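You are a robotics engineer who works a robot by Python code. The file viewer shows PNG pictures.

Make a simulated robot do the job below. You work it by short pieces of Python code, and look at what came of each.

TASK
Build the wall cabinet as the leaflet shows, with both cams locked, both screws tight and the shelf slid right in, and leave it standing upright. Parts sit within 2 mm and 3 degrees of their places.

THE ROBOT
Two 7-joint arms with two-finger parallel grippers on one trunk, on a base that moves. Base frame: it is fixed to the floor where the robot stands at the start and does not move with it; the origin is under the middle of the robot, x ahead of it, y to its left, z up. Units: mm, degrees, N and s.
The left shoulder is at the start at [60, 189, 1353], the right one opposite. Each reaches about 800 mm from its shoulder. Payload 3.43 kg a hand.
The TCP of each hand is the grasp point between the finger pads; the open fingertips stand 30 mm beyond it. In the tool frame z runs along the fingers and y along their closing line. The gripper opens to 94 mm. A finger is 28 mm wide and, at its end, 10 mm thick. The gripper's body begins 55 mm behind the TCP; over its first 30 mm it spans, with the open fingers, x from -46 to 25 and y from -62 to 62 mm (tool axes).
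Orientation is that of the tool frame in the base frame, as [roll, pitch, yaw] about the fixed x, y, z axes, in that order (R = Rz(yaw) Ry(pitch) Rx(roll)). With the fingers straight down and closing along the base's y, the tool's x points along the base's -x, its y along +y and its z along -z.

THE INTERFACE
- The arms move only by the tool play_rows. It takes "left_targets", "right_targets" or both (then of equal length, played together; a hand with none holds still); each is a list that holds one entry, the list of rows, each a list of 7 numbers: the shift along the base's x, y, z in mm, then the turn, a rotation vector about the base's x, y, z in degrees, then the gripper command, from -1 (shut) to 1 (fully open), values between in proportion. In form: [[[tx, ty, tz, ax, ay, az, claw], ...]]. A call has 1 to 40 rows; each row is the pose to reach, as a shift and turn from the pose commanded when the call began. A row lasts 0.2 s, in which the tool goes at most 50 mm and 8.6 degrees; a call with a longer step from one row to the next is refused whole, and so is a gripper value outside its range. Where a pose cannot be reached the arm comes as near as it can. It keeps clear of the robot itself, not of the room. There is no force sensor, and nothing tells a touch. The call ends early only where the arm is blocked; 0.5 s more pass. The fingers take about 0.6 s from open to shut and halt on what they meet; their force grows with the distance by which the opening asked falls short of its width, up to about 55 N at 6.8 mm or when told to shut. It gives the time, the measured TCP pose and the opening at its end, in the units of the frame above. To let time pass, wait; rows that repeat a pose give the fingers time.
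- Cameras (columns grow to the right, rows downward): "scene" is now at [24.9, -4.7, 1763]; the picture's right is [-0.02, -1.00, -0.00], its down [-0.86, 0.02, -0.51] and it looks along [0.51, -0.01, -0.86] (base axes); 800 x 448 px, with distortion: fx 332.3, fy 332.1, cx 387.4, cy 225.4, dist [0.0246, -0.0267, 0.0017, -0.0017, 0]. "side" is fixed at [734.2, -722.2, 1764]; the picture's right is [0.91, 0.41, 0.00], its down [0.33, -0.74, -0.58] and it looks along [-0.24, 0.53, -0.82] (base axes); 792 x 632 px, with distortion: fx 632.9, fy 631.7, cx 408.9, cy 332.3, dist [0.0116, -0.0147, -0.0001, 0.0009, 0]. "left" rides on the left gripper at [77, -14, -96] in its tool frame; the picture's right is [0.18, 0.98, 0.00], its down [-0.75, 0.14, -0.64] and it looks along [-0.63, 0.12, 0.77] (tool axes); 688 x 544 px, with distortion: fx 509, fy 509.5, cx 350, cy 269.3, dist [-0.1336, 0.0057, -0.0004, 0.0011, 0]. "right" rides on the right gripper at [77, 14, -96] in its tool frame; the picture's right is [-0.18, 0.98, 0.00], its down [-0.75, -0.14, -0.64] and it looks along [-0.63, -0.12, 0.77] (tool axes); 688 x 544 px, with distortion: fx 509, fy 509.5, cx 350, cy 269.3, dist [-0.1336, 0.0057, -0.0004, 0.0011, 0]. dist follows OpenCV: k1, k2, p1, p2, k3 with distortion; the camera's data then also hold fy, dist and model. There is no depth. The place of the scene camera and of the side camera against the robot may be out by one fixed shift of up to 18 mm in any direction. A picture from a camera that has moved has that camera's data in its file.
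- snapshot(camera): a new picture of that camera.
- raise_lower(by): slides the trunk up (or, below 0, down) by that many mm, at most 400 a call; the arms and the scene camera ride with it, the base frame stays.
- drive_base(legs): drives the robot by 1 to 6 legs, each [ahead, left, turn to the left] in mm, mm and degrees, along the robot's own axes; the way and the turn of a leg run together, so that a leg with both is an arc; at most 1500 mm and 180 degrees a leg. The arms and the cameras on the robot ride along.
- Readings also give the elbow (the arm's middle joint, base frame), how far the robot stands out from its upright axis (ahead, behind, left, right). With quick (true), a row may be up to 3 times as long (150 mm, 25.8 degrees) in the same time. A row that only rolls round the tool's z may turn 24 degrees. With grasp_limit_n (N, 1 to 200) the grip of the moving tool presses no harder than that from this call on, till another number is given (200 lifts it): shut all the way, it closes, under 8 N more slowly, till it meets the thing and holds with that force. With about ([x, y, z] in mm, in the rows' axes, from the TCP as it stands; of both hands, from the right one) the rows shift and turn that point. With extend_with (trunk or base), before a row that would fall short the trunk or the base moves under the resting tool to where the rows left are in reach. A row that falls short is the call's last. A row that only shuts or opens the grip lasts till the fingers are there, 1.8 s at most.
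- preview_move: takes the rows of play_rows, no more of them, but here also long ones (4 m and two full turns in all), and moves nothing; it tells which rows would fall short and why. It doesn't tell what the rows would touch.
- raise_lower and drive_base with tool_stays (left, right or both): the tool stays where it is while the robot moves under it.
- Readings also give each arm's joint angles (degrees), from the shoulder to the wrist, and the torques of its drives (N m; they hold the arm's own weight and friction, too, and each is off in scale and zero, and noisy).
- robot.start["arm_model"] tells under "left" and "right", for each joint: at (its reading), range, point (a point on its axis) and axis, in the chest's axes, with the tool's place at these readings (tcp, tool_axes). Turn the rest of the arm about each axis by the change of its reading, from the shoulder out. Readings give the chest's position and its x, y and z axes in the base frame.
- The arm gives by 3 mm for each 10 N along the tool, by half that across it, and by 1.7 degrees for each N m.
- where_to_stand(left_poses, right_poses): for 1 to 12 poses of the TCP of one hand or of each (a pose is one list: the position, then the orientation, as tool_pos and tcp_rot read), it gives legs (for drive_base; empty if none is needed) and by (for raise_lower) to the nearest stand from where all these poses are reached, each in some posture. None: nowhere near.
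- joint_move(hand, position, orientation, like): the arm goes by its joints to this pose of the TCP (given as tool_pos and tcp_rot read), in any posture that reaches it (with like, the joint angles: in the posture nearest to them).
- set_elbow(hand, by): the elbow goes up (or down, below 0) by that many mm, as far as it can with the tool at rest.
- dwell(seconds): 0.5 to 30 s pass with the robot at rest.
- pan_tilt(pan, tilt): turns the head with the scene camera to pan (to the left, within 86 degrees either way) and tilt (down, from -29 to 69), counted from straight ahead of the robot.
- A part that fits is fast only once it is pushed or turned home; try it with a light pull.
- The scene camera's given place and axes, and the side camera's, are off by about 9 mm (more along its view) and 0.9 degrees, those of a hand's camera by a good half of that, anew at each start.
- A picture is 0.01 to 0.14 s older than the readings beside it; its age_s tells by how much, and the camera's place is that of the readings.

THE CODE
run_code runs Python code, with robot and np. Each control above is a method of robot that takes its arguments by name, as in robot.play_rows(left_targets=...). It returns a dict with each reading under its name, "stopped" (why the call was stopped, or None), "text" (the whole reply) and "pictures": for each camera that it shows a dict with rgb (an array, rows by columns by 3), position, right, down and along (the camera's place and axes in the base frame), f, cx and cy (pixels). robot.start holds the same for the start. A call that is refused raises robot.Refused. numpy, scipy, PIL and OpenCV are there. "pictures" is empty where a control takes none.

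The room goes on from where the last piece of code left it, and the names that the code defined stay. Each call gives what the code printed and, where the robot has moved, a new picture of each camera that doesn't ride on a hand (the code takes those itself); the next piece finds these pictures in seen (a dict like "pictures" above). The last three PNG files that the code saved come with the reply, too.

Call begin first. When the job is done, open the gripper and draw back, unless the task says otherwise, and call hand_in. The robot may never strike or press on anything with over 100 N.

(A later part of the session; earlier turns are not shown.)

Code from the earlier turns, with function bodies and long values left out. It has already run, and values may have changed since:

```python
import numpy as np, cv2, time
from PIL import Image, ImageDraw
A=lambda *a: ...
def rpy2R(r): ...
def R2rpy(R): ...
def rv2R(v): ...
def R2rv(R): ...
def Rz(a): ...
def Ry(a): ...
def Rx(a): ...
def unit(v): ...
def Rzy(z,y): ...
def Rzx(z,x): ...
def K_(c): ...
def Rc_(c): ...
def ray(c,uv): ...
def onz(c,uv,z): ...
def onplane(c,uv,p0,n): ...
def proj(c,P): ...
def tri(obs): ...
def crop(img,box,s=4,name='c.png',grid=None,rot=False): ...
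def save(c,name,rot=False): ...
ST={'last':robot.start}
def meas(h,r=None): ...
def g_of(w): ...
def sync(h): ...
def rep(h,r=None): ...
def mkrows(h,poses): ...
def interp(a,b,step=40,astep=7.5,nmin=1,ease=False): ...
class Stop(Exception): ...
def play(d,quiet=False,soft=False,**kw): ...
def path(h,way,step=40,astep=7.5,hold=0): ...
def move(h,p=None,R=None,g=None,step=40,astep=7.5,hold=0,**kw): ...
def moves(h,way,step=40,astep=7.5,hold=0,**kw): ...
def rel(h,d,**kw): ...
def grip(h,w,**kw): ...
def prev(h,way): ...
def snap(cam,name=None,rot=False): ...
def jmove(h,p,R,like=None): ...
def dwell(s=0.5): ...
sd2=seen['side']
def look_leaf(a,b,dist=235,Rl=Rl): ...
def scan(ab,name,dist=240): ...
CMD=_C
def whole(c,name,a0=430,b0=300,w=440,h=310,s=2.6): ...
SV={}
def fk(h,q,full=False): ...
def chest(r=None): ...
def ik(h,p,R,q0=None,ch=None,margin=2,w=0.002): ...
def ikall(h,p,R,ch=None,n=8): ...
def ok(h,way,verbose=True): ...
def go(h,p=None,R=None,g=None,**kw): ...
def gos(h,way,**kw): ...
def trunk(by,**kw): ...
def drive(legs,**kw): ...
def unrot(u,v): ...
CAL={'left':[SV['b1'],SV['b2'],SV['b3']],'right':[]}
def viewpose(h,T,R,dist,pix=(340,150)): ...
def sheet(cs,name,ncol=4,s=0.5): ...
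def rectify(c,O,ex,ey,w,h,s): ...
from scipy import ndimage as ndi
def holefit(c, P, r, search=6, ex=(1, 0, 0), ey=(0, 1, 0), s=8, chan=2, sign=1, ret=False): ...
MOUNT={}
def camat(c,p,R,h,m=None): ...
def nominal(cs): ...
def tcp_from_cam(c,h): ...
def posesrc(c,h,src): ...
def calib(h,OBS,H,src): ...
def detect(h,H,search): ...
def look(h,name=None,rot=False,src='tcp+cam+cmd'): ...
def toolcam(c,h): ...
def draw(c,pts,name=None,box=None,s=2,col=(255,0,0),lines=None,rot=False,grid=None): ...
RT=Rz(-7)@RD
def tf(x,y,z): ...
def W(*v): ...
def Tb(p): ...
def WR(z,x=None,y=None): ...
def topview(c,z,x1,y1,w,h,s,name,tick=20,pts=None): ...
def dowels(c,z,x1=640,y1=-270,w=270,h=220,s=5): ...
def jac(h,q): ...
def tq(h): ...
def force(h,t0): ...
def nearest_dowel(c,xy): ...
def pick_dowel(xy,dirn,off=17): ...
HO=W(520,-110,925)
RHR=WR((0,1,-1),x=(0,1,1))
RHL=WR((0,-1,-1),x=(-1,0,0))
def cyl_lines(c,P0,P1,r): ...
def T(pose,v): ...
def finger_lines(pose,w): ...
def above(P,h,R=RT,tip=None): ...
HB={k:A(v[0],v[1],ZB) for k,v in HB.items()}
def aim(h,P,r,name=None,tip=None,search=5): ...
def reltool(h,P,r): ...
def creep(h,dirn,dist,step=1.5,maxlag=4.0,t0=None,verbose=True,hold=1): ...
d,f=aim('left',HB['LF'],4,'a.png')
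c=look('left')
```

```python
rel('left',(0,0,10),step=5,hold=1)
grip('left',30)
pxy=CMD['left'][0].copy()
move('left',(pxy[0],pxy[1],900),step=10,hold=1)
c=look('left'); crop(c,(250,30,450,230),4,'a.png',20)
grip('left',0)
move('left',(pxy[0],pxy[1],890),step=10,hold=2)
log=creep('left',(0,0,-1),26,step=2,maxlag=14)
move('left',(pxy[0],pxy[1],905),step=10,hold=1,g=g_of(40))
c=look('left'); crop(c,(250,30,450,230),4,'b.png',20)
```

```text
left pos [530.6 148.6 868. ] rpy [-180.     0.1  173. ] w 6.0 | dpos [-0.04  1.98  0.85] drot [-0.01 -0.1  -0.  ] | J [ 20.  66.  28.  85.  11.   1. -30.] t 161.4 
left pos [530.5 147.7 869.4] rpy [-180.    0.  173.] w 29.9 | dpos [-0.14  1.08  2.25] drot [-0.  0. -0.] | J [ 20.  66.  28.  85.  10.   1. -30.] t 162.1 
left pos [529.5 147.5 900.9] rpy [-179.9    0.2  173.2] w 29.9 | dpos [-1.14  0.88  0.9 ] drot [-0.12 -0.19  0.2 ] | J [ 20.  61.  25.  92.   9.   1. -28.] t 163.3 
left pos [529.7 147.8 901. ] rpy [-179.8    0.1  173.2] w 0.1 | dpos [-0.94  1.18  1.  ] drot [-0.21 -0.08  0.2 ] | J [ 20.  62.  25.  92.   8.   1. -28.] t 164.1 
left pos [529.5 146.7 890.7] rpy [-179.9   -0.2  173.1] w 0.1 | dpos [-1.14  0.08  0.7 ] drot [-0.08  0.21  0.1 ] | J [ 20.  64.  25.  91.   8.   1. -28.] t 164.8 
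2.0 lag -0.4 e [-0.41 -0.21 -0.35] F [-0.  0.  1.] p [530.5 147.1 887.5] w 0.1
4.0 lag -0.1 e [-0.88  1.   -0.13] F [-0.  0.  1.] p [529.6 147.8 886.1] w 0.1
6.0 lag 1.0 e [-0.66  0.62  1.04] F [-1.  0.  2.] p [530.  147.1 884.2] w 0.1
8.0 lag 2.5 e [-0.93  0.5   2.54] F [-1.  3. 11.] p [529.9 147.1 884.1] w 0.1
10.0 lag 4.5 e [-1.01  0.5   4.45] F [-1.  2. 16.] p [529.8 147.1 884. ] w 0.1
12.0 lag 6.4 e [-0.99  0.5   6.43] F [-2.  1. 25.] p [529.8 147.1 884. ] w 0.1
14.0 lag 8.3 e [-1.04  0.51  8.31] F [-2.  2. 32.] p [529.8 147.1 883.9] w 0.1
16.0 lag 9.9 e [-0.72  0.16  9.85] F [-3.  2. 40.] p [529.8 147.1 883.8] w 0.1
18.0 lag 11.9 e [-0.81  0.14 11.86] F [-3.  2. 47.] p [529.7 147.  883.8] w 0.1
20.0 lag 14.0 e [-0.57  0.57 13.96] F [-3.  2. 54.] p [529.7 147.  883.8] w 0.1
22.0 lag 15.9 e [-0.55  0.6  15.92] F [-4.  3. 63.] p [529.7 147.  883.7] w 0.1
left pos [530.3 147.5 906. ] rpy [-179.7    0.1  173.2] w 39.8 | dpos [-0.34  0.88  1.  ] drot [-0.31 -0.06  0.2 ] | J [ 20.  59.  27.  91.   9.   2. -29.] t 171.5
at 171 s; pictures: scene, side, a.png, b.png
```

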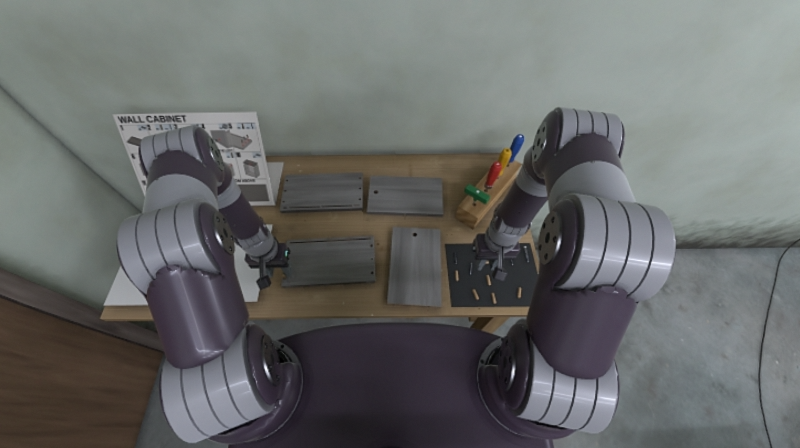

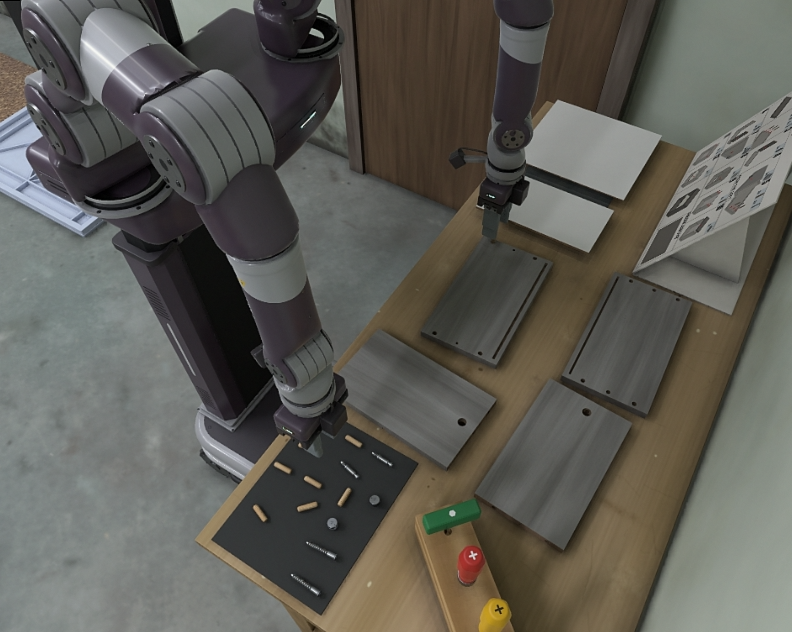

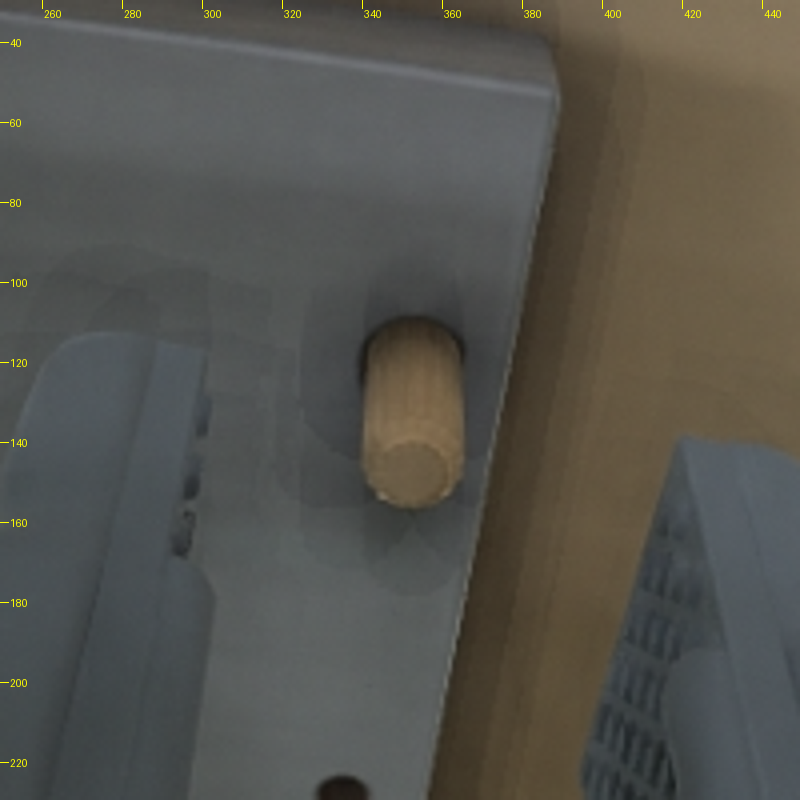

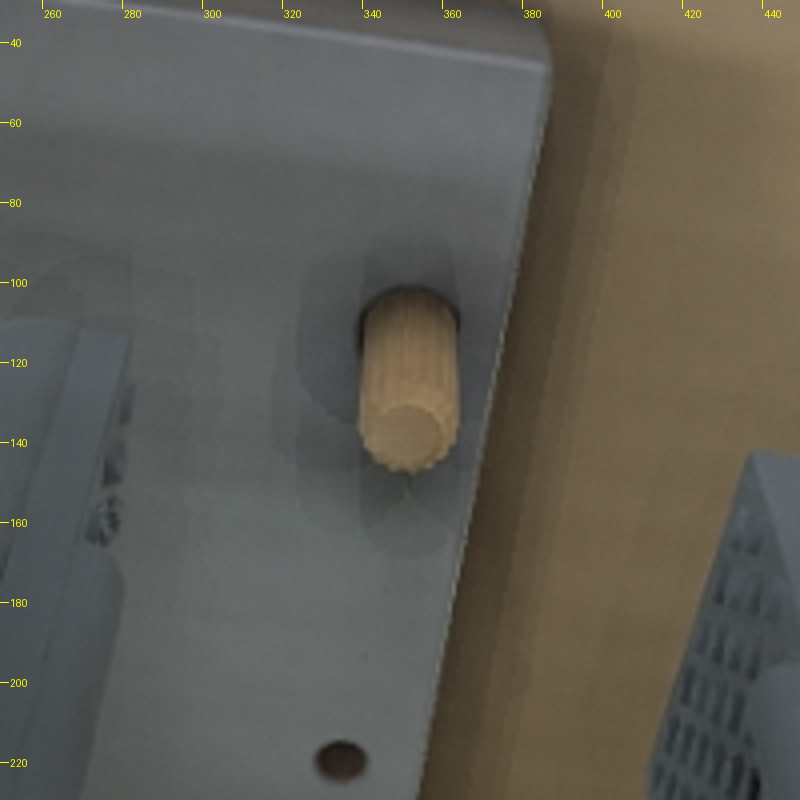

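```python
def orange(c,box):
    x0,y0,x1,y1=box; im=c['rgb'][y0:y1,x0:x1].astype(float); return (im[...,0]-im[...,2])/(im[...,0]+im[...,2]+20)
def handover(cR=(17,0,25.2),cL=(0,0,32),H=None,wr=(4,9),names=('b.png','c.png'),half=15,rad=4,RHR_=None):
    H=HO if H is None else H; Rr=RHR if RHR_ is None else RHR_
    pR=H-Rr@A(cR); pL=H-RHL@A(cL); Ht=Tb(H)
    go('left',W(Ht[0]-10,Ht[1]+190,Ht[2]+75),RT,g=g_of(24),quiet=True)
    Rv=WR((0,0,-1),x=(0,np.sign(Tb(Rr[:,0])[1]),0))
    gos('right',[(W(Ht[0]-20,Ht[1]-210,Ht[2]+30),Rv),(pR,Rr)],quiet=True)
    go('left',pL-RHL[:,2]*45,RHL,quiet=True)
    move('left',pL-RHL[:,2]*18,RHL,step=15,hold=5,quiet=True)
    move('left',pL,RHL,step=8,hold=2)
    rep('right')
    grip('left',0)
    assert wr[0]<ST['last']['left_grip_width']<wr[1]
    grip('right',24,quiet=True)
    move('left',pL-RHL[:,2]*12,RHL,step=8,hold=1)
    cl=look('left'); cr=look('right')
    a,b=T(cl['pose'],A(cL)-A(0,0,half)),T(cl['pose'],A(cL)+A(0,0,half))
    draw(cl,[],names[0],(280,90,420,210),6,lines=cyl_lines(cl,a,b,rad),grid=20)
    draw(cr,[],names[1],(170,0,410,200),4,lines=cyl_lines(cr,a,b,rad)+finger_lines(cl['pose'],6),grid=20)
    return cl,cr
def part_hands(H=None):
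    H=HO if H is None else H; Ht=Tb(H)
    move('left',CMD['left'][0]-RHL[:,2]*35,RHL,step=15,quiet=True)
    Rr=CMD['right'][1]; Rv=WR((0,0,-1),x=(0,np.sign(Tb(Rr[:,0])[1]),0))
    gos('right',[(W(Ht[0]-20,Ht[1]-140,Ht[2]+35),Rr),(W(Ht[0]-20,Ht[1]-220,Ht[2]+35),Rv),(W(Ht[0]-20,Ht[1]-240,Ht[2]+25),RT)],quiet=True)
    go('left',W(Ht[0]-10,Ht[1]+170,Ht[2]+55),RT,quiet=True)
go('left',W(510,120,980),RT,quiet=True)
c=pick_dowel((510.3,-291.1),(-1,0.02))
cl,cr=handover()
```

```text
[ 510.94 -290.61] [-1.    0.05] 31.6
[ 510.62 -291.01] [-1.    0.06] 31.8
right pos [ 487.6 -353.   853. ] rpy [-179.9   -0.1  170. ] w 19.9 | dpos [-0.67  0.88 -0.5 ] drot [-0.08  0.12  0.12] | J [ 2. 61. 44. 70. -1.  5.  2.] t 177.3 
right pos [ 488.2 -353.4  855.1] rpy [-179.9   -0.2  170. ] w 5.9 | dpos [-0.07  0.48  1.6 ] drot [-0.06  0.21  0.12] | J [ 2. 61. 44. 70. -1.  5.  2.] t 178.0 
right pos [ 487.8 -353.7  900.4] rpy [-179.9   -0.2  170. ] w 5.9 | dpos [-0.47  0.18  0.4 ] drot [-0.06  0.21  0.12] | J [ 2. 52. 45. 77. -1.  6.  2.] t 179.2 
left pos [ 503.8 -149.2  948.9] rpy [-134.7    0.2  172.9] w 23.7 | dpos [-1.68  0.89  1.27] drot [-0.32 -0.16 -0.1 ] | J [ -6.  42.  62.  66.  86.  45. -76.] t 189.4 
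right pos [ 498.4 -202.   929.7] rpy [179.7 -44.8  83.1] w 5.9 | dpos [-0.68  0.17 -1.1 ] drot [-0.22 -0.19 -0.11] | J [ 0. 39. 77. 49. 75. 47. 21.] t 189.4 
left pos [ 503.9 -148.8  949. ] rpy [-134.9    0.   172.9] w 6.2 | dpos [-1.58  1.29  1.37] drot [-0.1   0.01 -0.1 ] | J [ -6.  42.  62.  66.  86.  45. -76.] t 190.2 
left pos [ 505.9 -142.   957.1] rpy [-134.8    0.   172.8] w 6.2 | dpos [-0.61 -0.33  0.99] drot [-0.2   0.02 -0.2 ] | J [ -5.  40.  62.  68.  85.  45. -76.] t 191.9
at 192 s; pictures: scene, side, b.png, c.png
```

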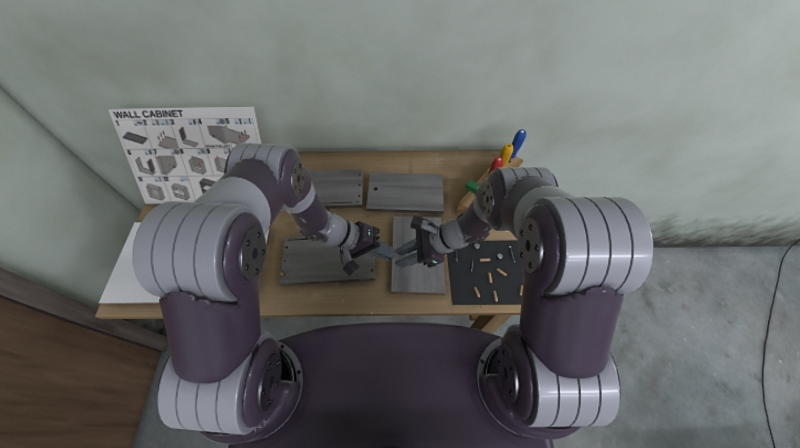

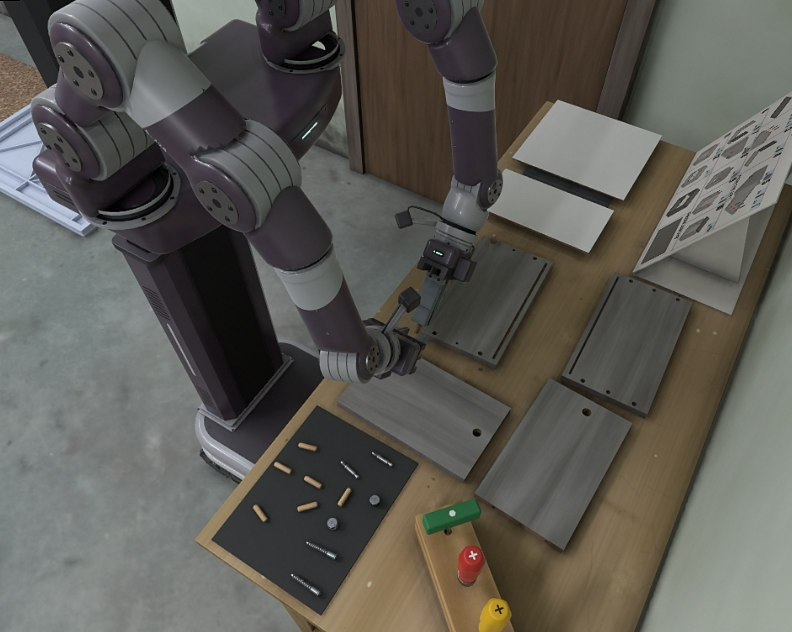

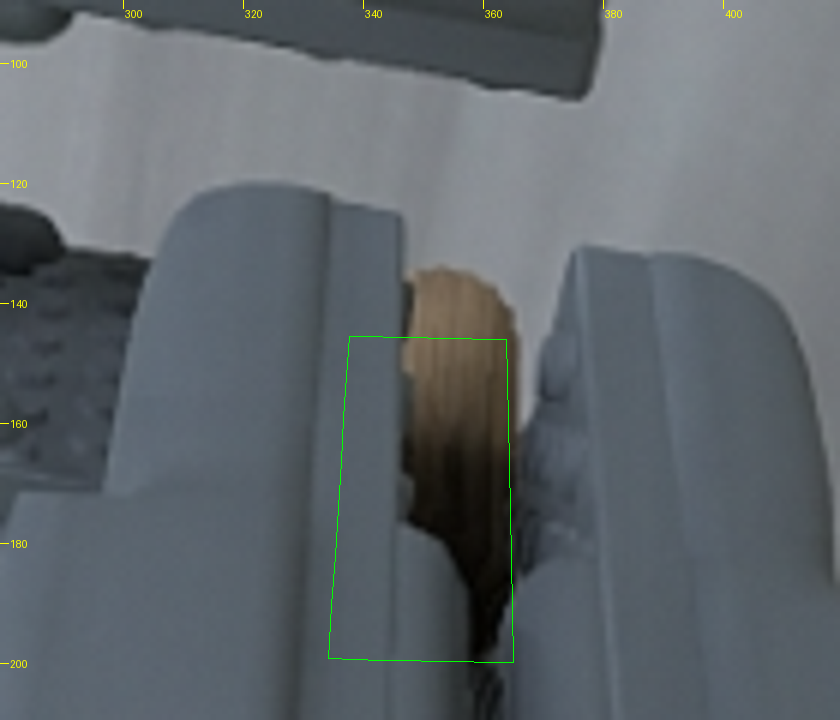

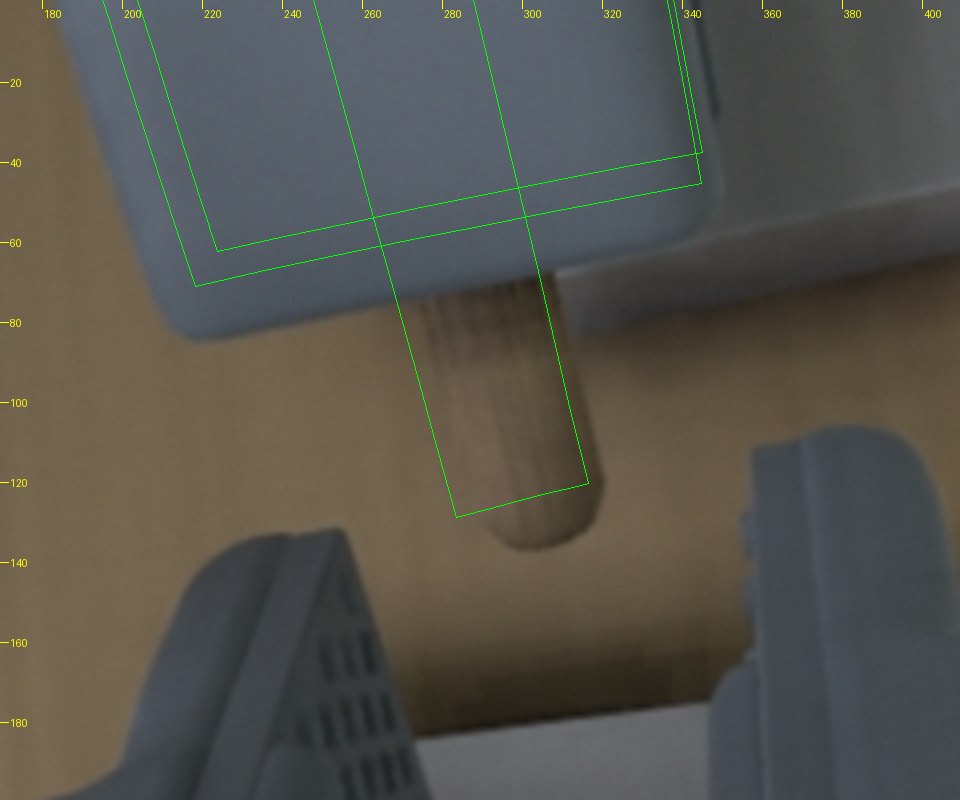

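```python
save(c,'a.png')
topview(seen['side'],836,760,0,420,400,2.5,'b.png')
topview(sd2,836,760,0,420,400,2.5,'c.png')
print(ST['last']['chest position'])
```

```text
[115.6, -109.7, 1306.5]
at 192 s; pictures: a.png, b.png, c.png
```

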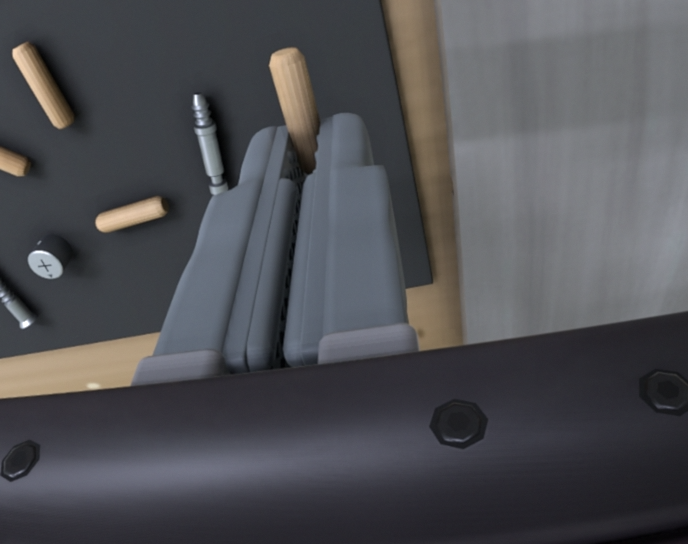

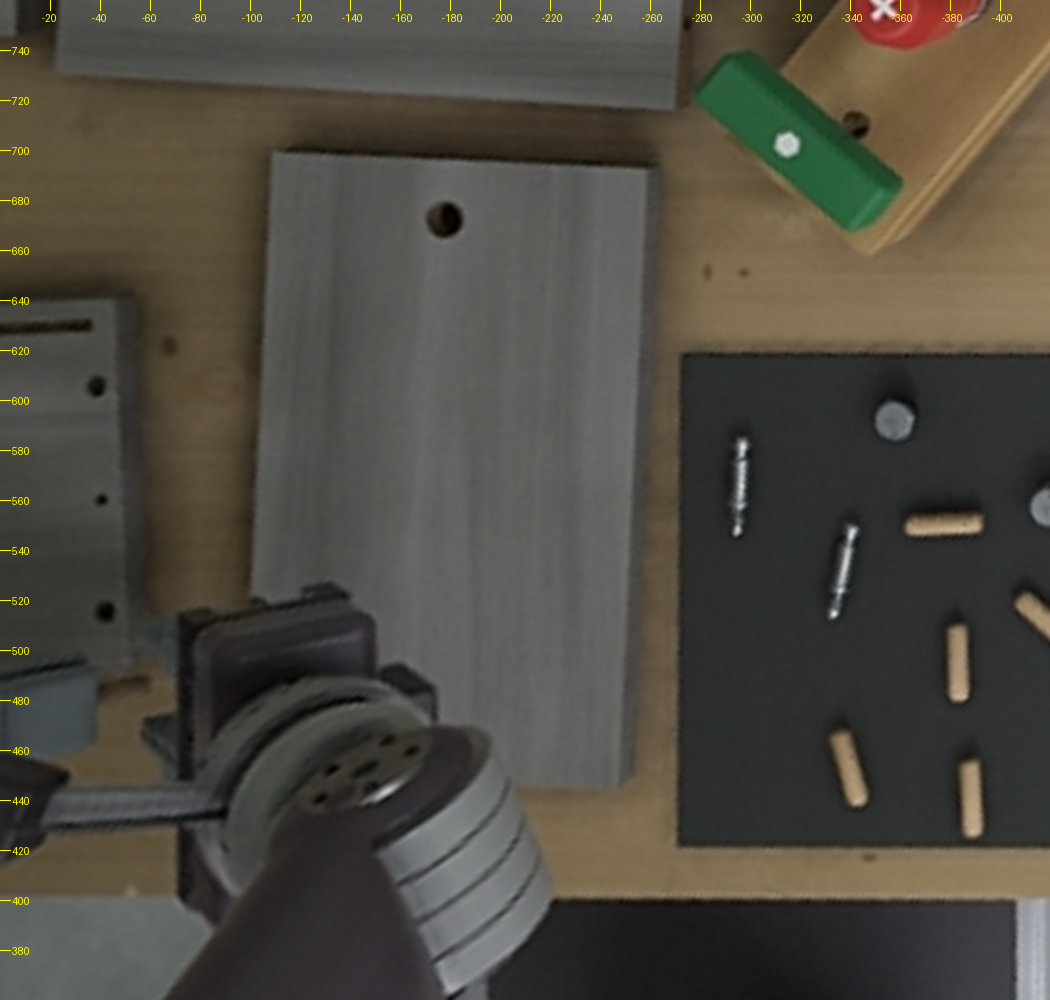

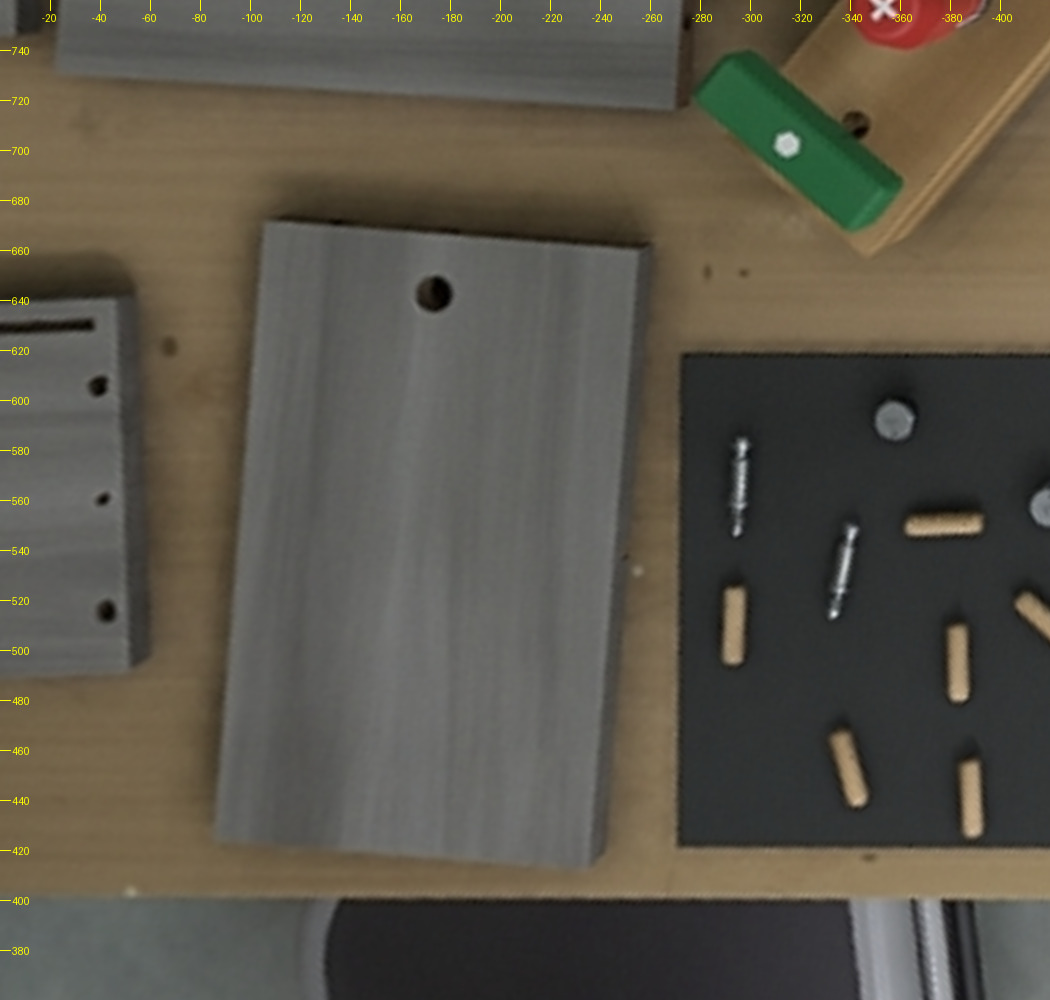

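```python
for uv in [(438,10),(450,150),(463,330)]: print(Tb(onz(c,uv,836)))
print(Tb(onz(c,(405,120),822.7)))
topview(c,836,680,-180,160,220,4,'a.png')
topview(SV['m4'],836,680,-180,160,220,4,'b.png')
print(ST['last']['text'])
```

```text
[ 504.19 -251.58  836.  ]
[ 548.8  -253.81  836.  ]
[ 636.25 -257.75  836.  ]
[ 541.08 -266.36  822.7 ]
time: 191.9
left_tool_pos: [505.9, -142.0, 957.1]
left_tcp_rot: [-134.8, 0.0, 172.8]
left_grip_width: 6.2
left_joint angles: [-5.0, 40.0, 61.9, 67.6, 84.6, 45.3, -75.5]
left_joint torques: [-0.18, -18.55, -9.93, -2.14, 0.11, 0.82, -0.11]
left_elbow: [441.7, 18.0, 1358.9]
right_tool_pos: [498.9, -201.8, 930.2]
right_tcp_rot: [179.8, -44.8, 83.0]
right_grip_width: 23.9
right_joint angles: [0.4, 39.0, 77.1, 48.7, 75.1, 46.8, 20.8]
right_joint torques: [-0.15, -11.35, -7.66, -1.71, 0.32, 0.81, -0.04]
right_elbow: [374.8, -332.0, 1329.6]
left joints allow a turn about the tool's z of: [110.0, -260.0]
trunk travel left (down, up): [-879.0, 111.0]
robot x, y, heading: [114.7, -107.4, -6.8]
stands out: [442.0, 260.0, 260.0, 263.0]
chest position: [115.6, -109.7, 1306.5]
chest axes: [[0.9926, -0.1216, -0.0019], [0.1216, 0.9926, 0.0001], [0.0019, -0.0003, 1.0]]
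head pan, tilt: [-1.2, 59.5]
at 192 s; pictures: a.png, b.png
```

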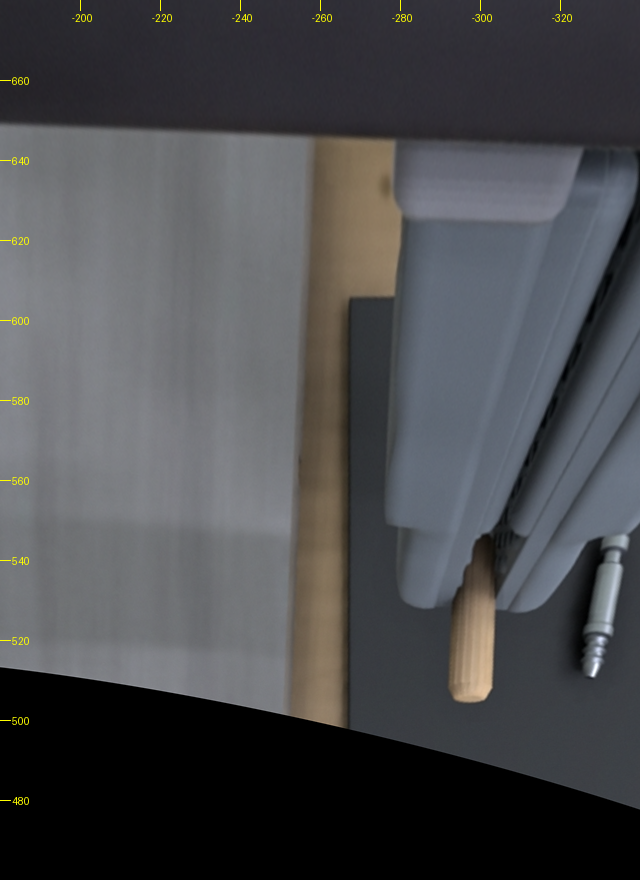

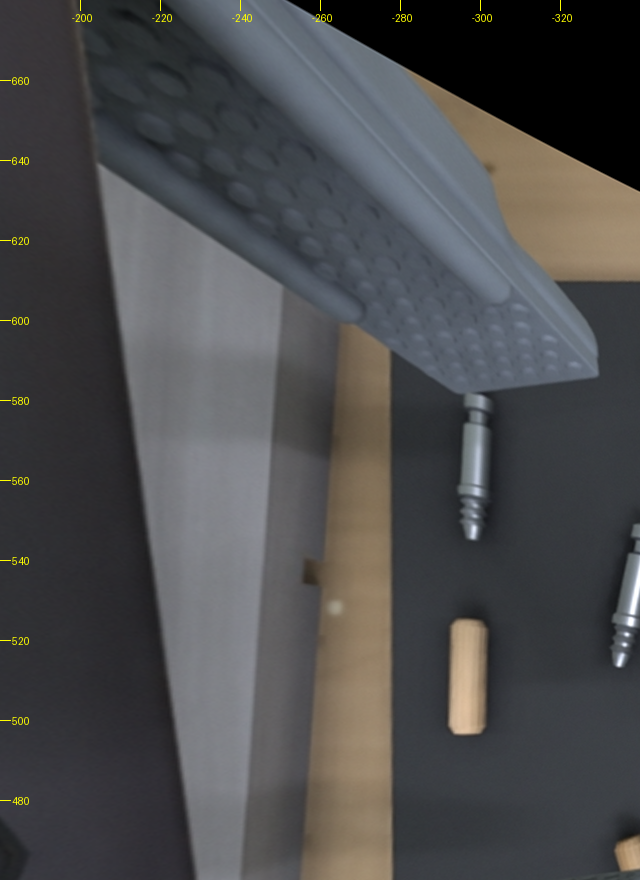

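```python
part_hands()
def center_over(h,P,r,tip,R=RT,hs=(35,28,25),name='a.png'):
    go(h,above(P,hs[0],R,tip),R,hold=6,quiet=True)
    for hh in hs[1:]:
        d,f=aim(h,P,r,None,tip)
        rel(h,(d[0],d[1],d[2]+hh),hold=5,step=10,quiet=True)
    d,f=aim(h,P,r,name,tip)
    return d,f
TIP=A(-0.9,0.2,48)
d,f=center_over('left',HB['LB'],4,TIP)
rel('left',(d[0]*.7,d[1]*.7,d[2]+3),hold=3,step=6)
log=creep('left',(0,0,-1),24,step=2,maxlag=9.5)
c=look('left'); crop(c,(250,30,450,200),4,'c.png',20)
```

```text
hole [620.03 139.53 835.8 ] r 4.06 rms 0.36 tip [620.94 139.57 871.08] d [ -0.91  -0.04 -35.28]
hole [619.46 139.55 835.8 ] r 4.06 rms 0.39 tip [619.73 139.93 863.73] d [ -0.27  -0.37 -27.93]
hole [619.06 139.01 835.8 ] r 4.02 rms 0.33 tip [619.24 138.66 860.69] d [ -0.18   0.35 -24.89]
left pos [618.  139.2 887.4] rpy [-179.7   -0.2  173.2] w 6.2 | dpos [-0.81  0.75  0.7 ] drot [-0.27  0.23  0.2 ] | J [ 16.  61.  31.  66.   1.  21. -16.] t 206.2 
2.0 lag -0.0 e [-0.48  1.96 -0.03] F [ 1. -1.  0.] p [618.8 140.6 884.8] w 6.2
4.0 lag 1.9 e [-0.4   1.09  1.9 ] F [-2. -0.  6.] p [618.4 140.5 885. ] w 6.2
6.0 lag 3.9 e [-0.39  1.07  3.85] F [-3. -0. 12.] p [618.4 140.5 884.9] w 6.2
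8.0 lag 5.8 e [-0.33  1.01  5.83] F [-4.  0. 19.] p [618.5 140.4 884.9] w 6.2
10.0 lag 7.3 e [-0.66  1.47  7.34] F [-5.  3. 25.] p [618.6 140.1 884. ] w 6.2
12.0 lag 8.9 e [2.22 0.21 8.88] F [-0.  3. 27.] p [621.  138.3 883.7] w 6.2
14.0 lag 10.4 e [ 3.08  0.06 10.44] F [ 0.  1. 33.] p [622.2 139.  883.2] w 6.2
at 210 s; pictures: scene, side, a.png, c.png
```

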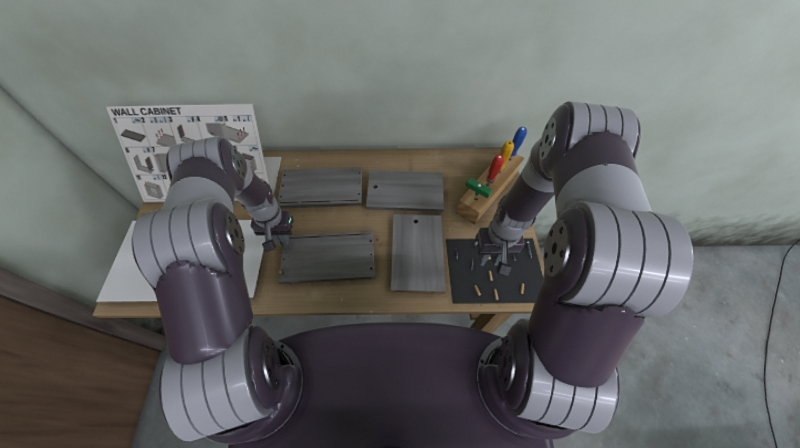

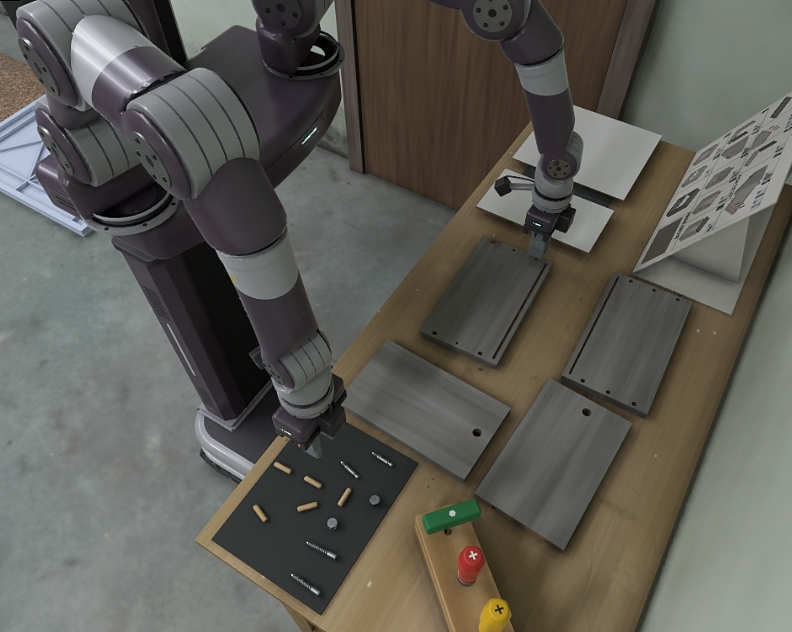

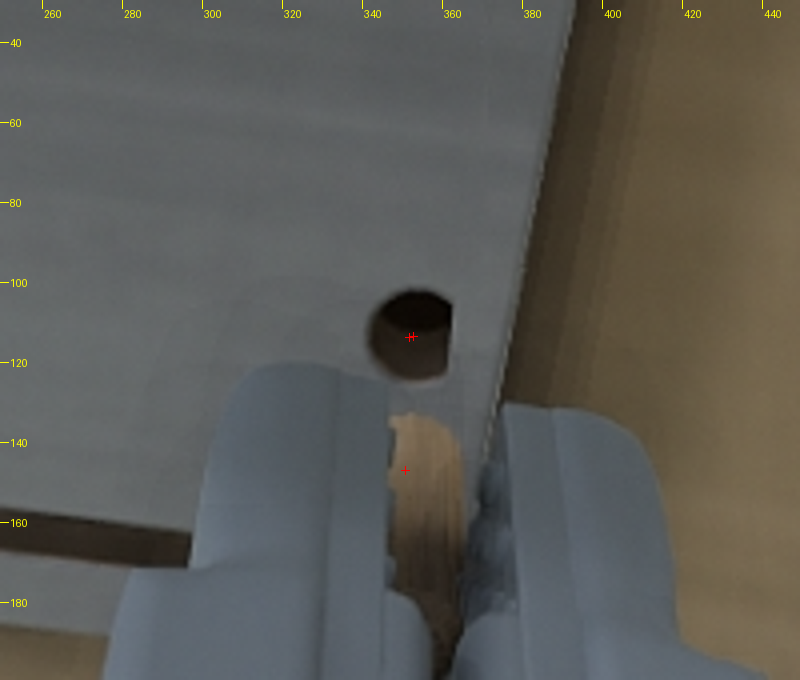

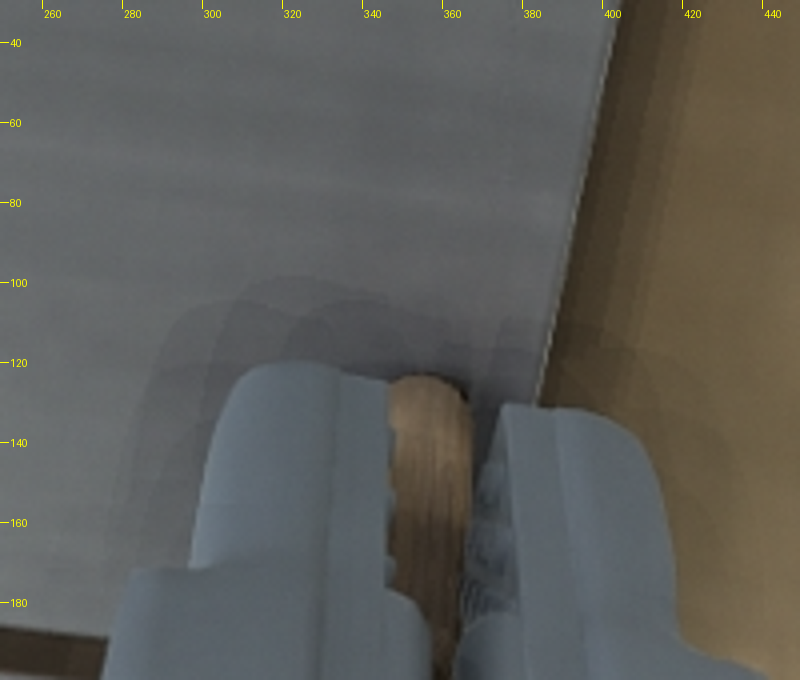

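```python
rel('left',(0,0,9),step=5,hold=1)
rel('left',(0,0,8),step=5,hold=1)
def viewpose(h,Tg,R,dist,pix=(340,150)):
    c=toolcam(CAL[h][0],h); dt=ray(c,pix)
    return A(Tg)-R@dt*dist-R@MOUNT[h][0]
ROBS=WR((0,1,-1),x=(0,-1,-1))
Tg=HB['LB']+A(0,0,8)
pO=viewpose('right',Tg,ROBS,230,(320,130)); print(Tb(pO),ik('right',pO,ROBS,A(-20,60,40,60,80,45,-130)))
gos('right',[(W(560,-200,980),WR((0,0,-1),x=(0,-1,0))),(W(580,-20,960),ROBS),(pO,ROBS)],hold=3)
cr=look('right'); cl=look('left')
crop(cr,(240,50,400,190),6,'a.png',20,rot=True)
crop(cl,(250,30,450,200),4,'b.png',20)
```

```text
left pos [617.3 139.1 883.4] rpy [-179.7    0.   173.2] w 6.2 | dpos [-1.51  0.65  1.7 ] drot [-0.3   0.04  0.2 ] | J [ 16.  62.  31.  66.   1.  21. -17.] t 210.8 
left pos [618.4 138.7 890.4] rpy [-179.7   -0.1  173.2] w 6.2 | dpos [-0.41  0.25  0.7 ] drot [-0.29  0.14  0.2 ] | J [ 16.  60.  32.  67.   1.  21. -16.] t 211.6 
[589.59 106.93 908.49] (array([ -31.04,   74.3 ,   30.65,   43.2 ,   84.19,   37.57, -132.23]), 4.270961798207917e-05)
right pos [598.   33.9 908. ] rpy [-179.8   45.   -97. ] w 23.9 | dpos [-0.23 -0.38 -0.49] drot [-0.02 -0.14 -0.14] | J [ -31.   71.   43.   30.   79.   38. -126.] t 216.7
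at 217 s; pictures: scene, side, a.png, b.png
```

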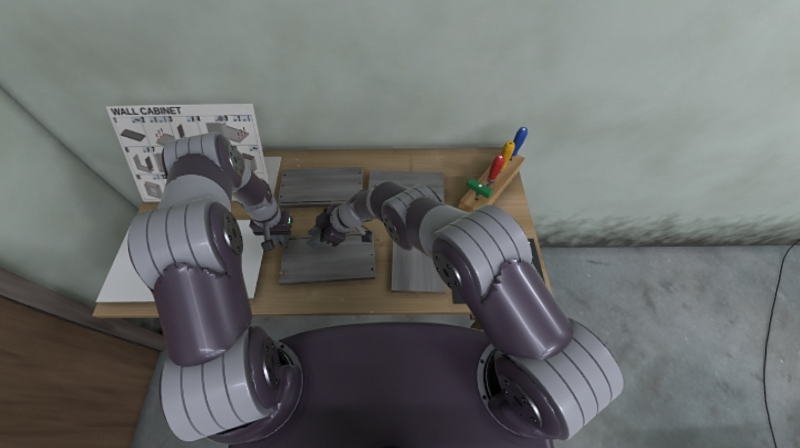

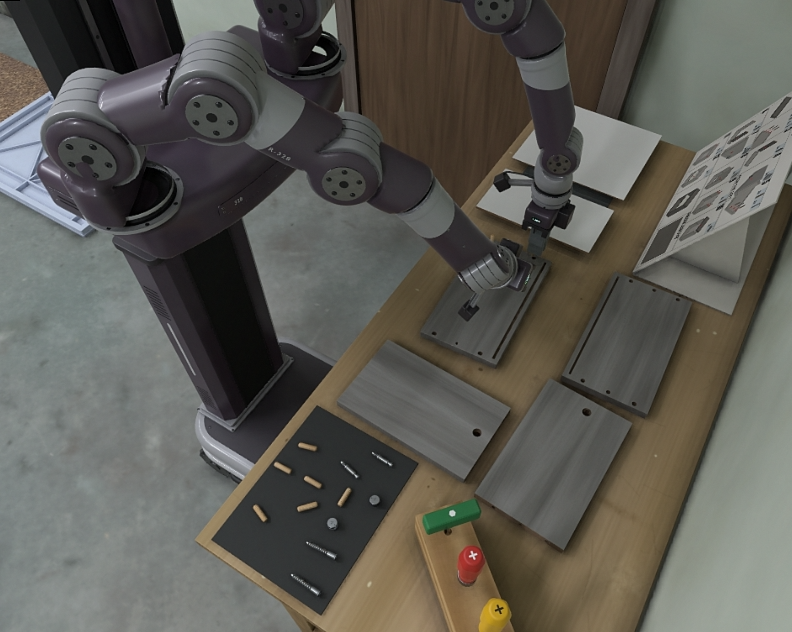

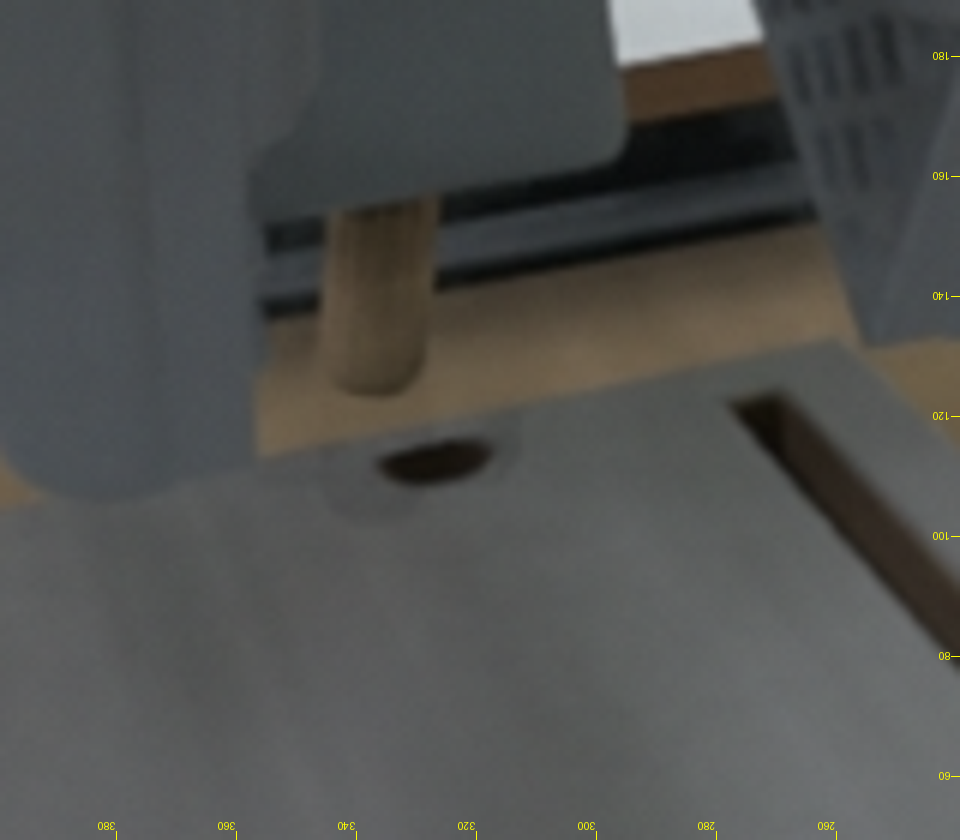

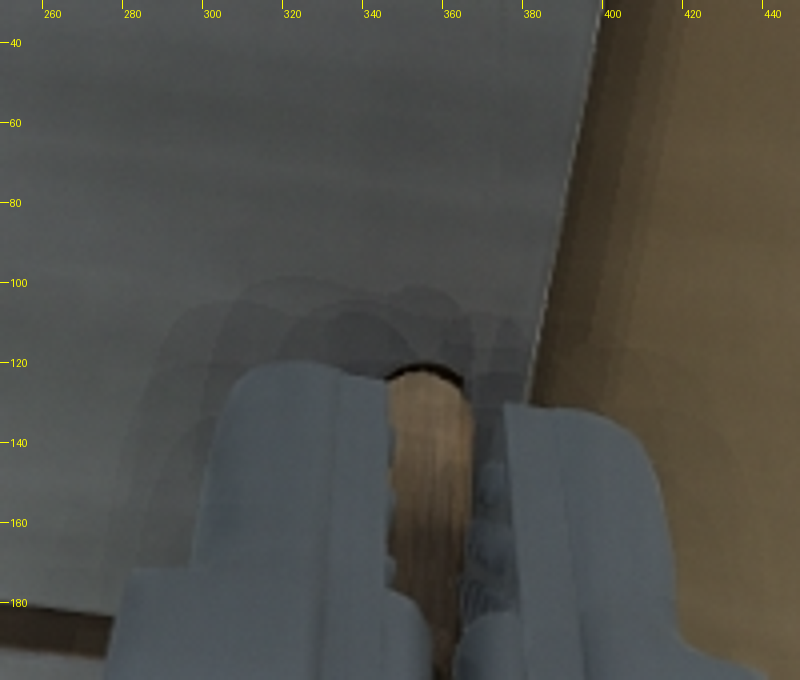

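```python
def planeview(c,P,ex,w=(-20,20),hgt=(-8,40),s=16,name=None,ez=(0,0,1),tick=5):
    ex=A(ex); ez=A(ez)
    arr=rectify(c,A(P)+ex*w[0]+ez*hgt[1],ex,-ez,w[1]-w[0],hgt[1]-hgt[0],s)
    if name:
        im=Image.fromarray(arr); d=ImageDraw.Draw(im)
        for x in range(int(np.ceil(w[0]/tick))*tick,int(w[1])+1,tick):
            X=(x-w[0])*s; d.line([X,0,X,im.height if x==0 else 10],fill='yellow'); d.text((X+2,10),str(x),fill='yellow')
        for z in range(int(np.ceil(hgt[0]/tick))*tick,int(hgt[1])+1,tick):
            Y=(hgt[1]-z)*s; d.line([0,Y,im.width if z==0 else 10,Y],fill='yellow'); d.text((12,Y-10),str(z),fill='yellow')
        im.save(name)
    return arr
grip('right',70,quiet=True); dwell(1)
cr=look('right')
f=holefit(cr,HB['LB'],4,search=6); print(f)
planeview(cr,f['P'],W(1,0,0),name='a.png');
print(Tb(look('left')['pose'][0]-f['P']))
```

```text
{'P': array([618.45, 140.49, 835.8 ]), 'uv': array([327.22, 112.46]), 'r': np.float64(3.9945562042660354), 'rms': 0.3166012150534092, 'score': 47.37078274876881}
[ 0.05 -1.79 54.03]
at 219 s; pictures: scene, side, a.png
```

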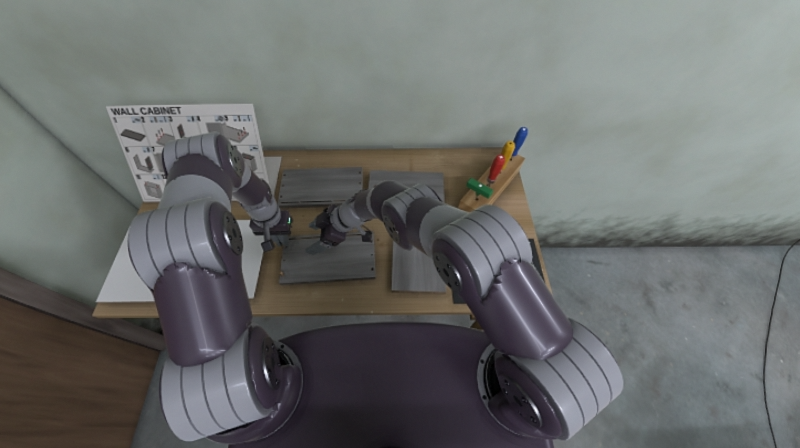

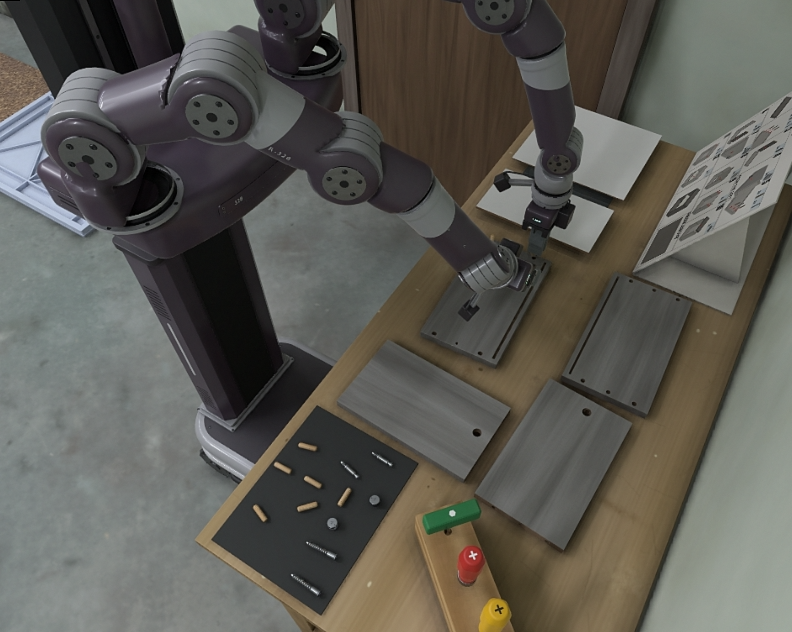

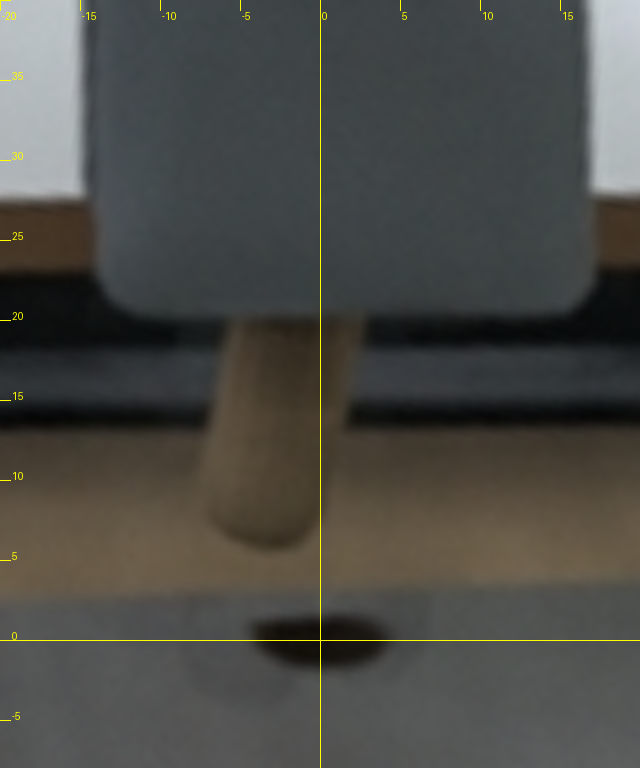

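```python
def rodfit(c,P,ex,z0,z1,r,xr=7,s=10,sl=0.3):
    arr=planeview(c,P,ex,(-xr-r-6,xr+r+6),(z0,z1),s).astype(float)
    G=np.sqrt(sum(ndi.gaussian_filter(arr[...,k],(3,1.5),order=(0,1))**2 for k in range(3))); G=np.minimum(G,np.percentile(G,97))
    zz=z1-np.arange(arr.shape[0])/s; zm=(z0+z1)/2; best=(-1,)
    for k in np.arange(-sl,sl,0.01):
        xs=np.arange(-xr,xr,0.1); X=xs[:,None]+k*(zz-zm)[None]; rows=np.broadcast_to(np.arange(len(zz)),X.shape)
        sc=sum(np.sqrt(ndi.map_coordinates(G,[rows,(X+sg*r+xr+r+6)*s],order=1)).mean(1) for sg in(1,-1))
        if sc.max()>best[0]: best=(sc.max(),xs[sc.argmax()],k)
    return best[1],np.degrees(np.arctan(best[2])),zm
print(rodfit(cr,f['P'],W(1,0,0),9,19.5,4))
def rot_about(h,P,dR,shift=(0,0,0),**kw):
    p,R,g=CMD[h]; P=A(P); n=max(1,int(np.ceil(np.linalg.norm(R2rv(dR))/kw.pop('astep',4))),int(np.ceil(np.linalg.norm(shift)/kw.pop('step',10)))); rv=R2rv(dR)
    ps=[(P+rv2R(rv*i/n)@(p-P)+A(shift)*i/n,rv2R(rv*i/n)@R,g) for i in range(1,n+1)]
    return play({h:ps+[ps[-1]]*kw.pop('hold',3)},**kw)
tipw=f['P']+W(-3.8,0,6.5)
rot_about('left',tipw,rv2R(W(0,-9.5,0)),W(3.8,0,0),hold=6)
cr=look('right'); f=holefit(cr,HB['LB'],4,search=6)
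print(rodfit(cr,f['P'],W(1,0,0),9,18,4))
planeview(cr,f['P'],W(1,0,0),name='a.png');
cl=look('left'); crop(cl,(290,80,420,200),7,'b.png',20)
```

```text
(np.float64(-2.6000000000000156), np.float64(11.859779120948003), 14.25)
left pos [615.2 140.1 890. ] rpy [-179.8    9.4  173. ] w 6.2 | dpos [0.44 1.15 0.23] drot [-0.18  0.12 -0.03] | J [ 18.  53.  42.  68.  22.   8. -39.] t 221.7 
(np.float64(0.8999999999999719), np.float64(5.142764557884262), 13.5)
at 222 s; pictures: scene, side, a.png, b.png
```

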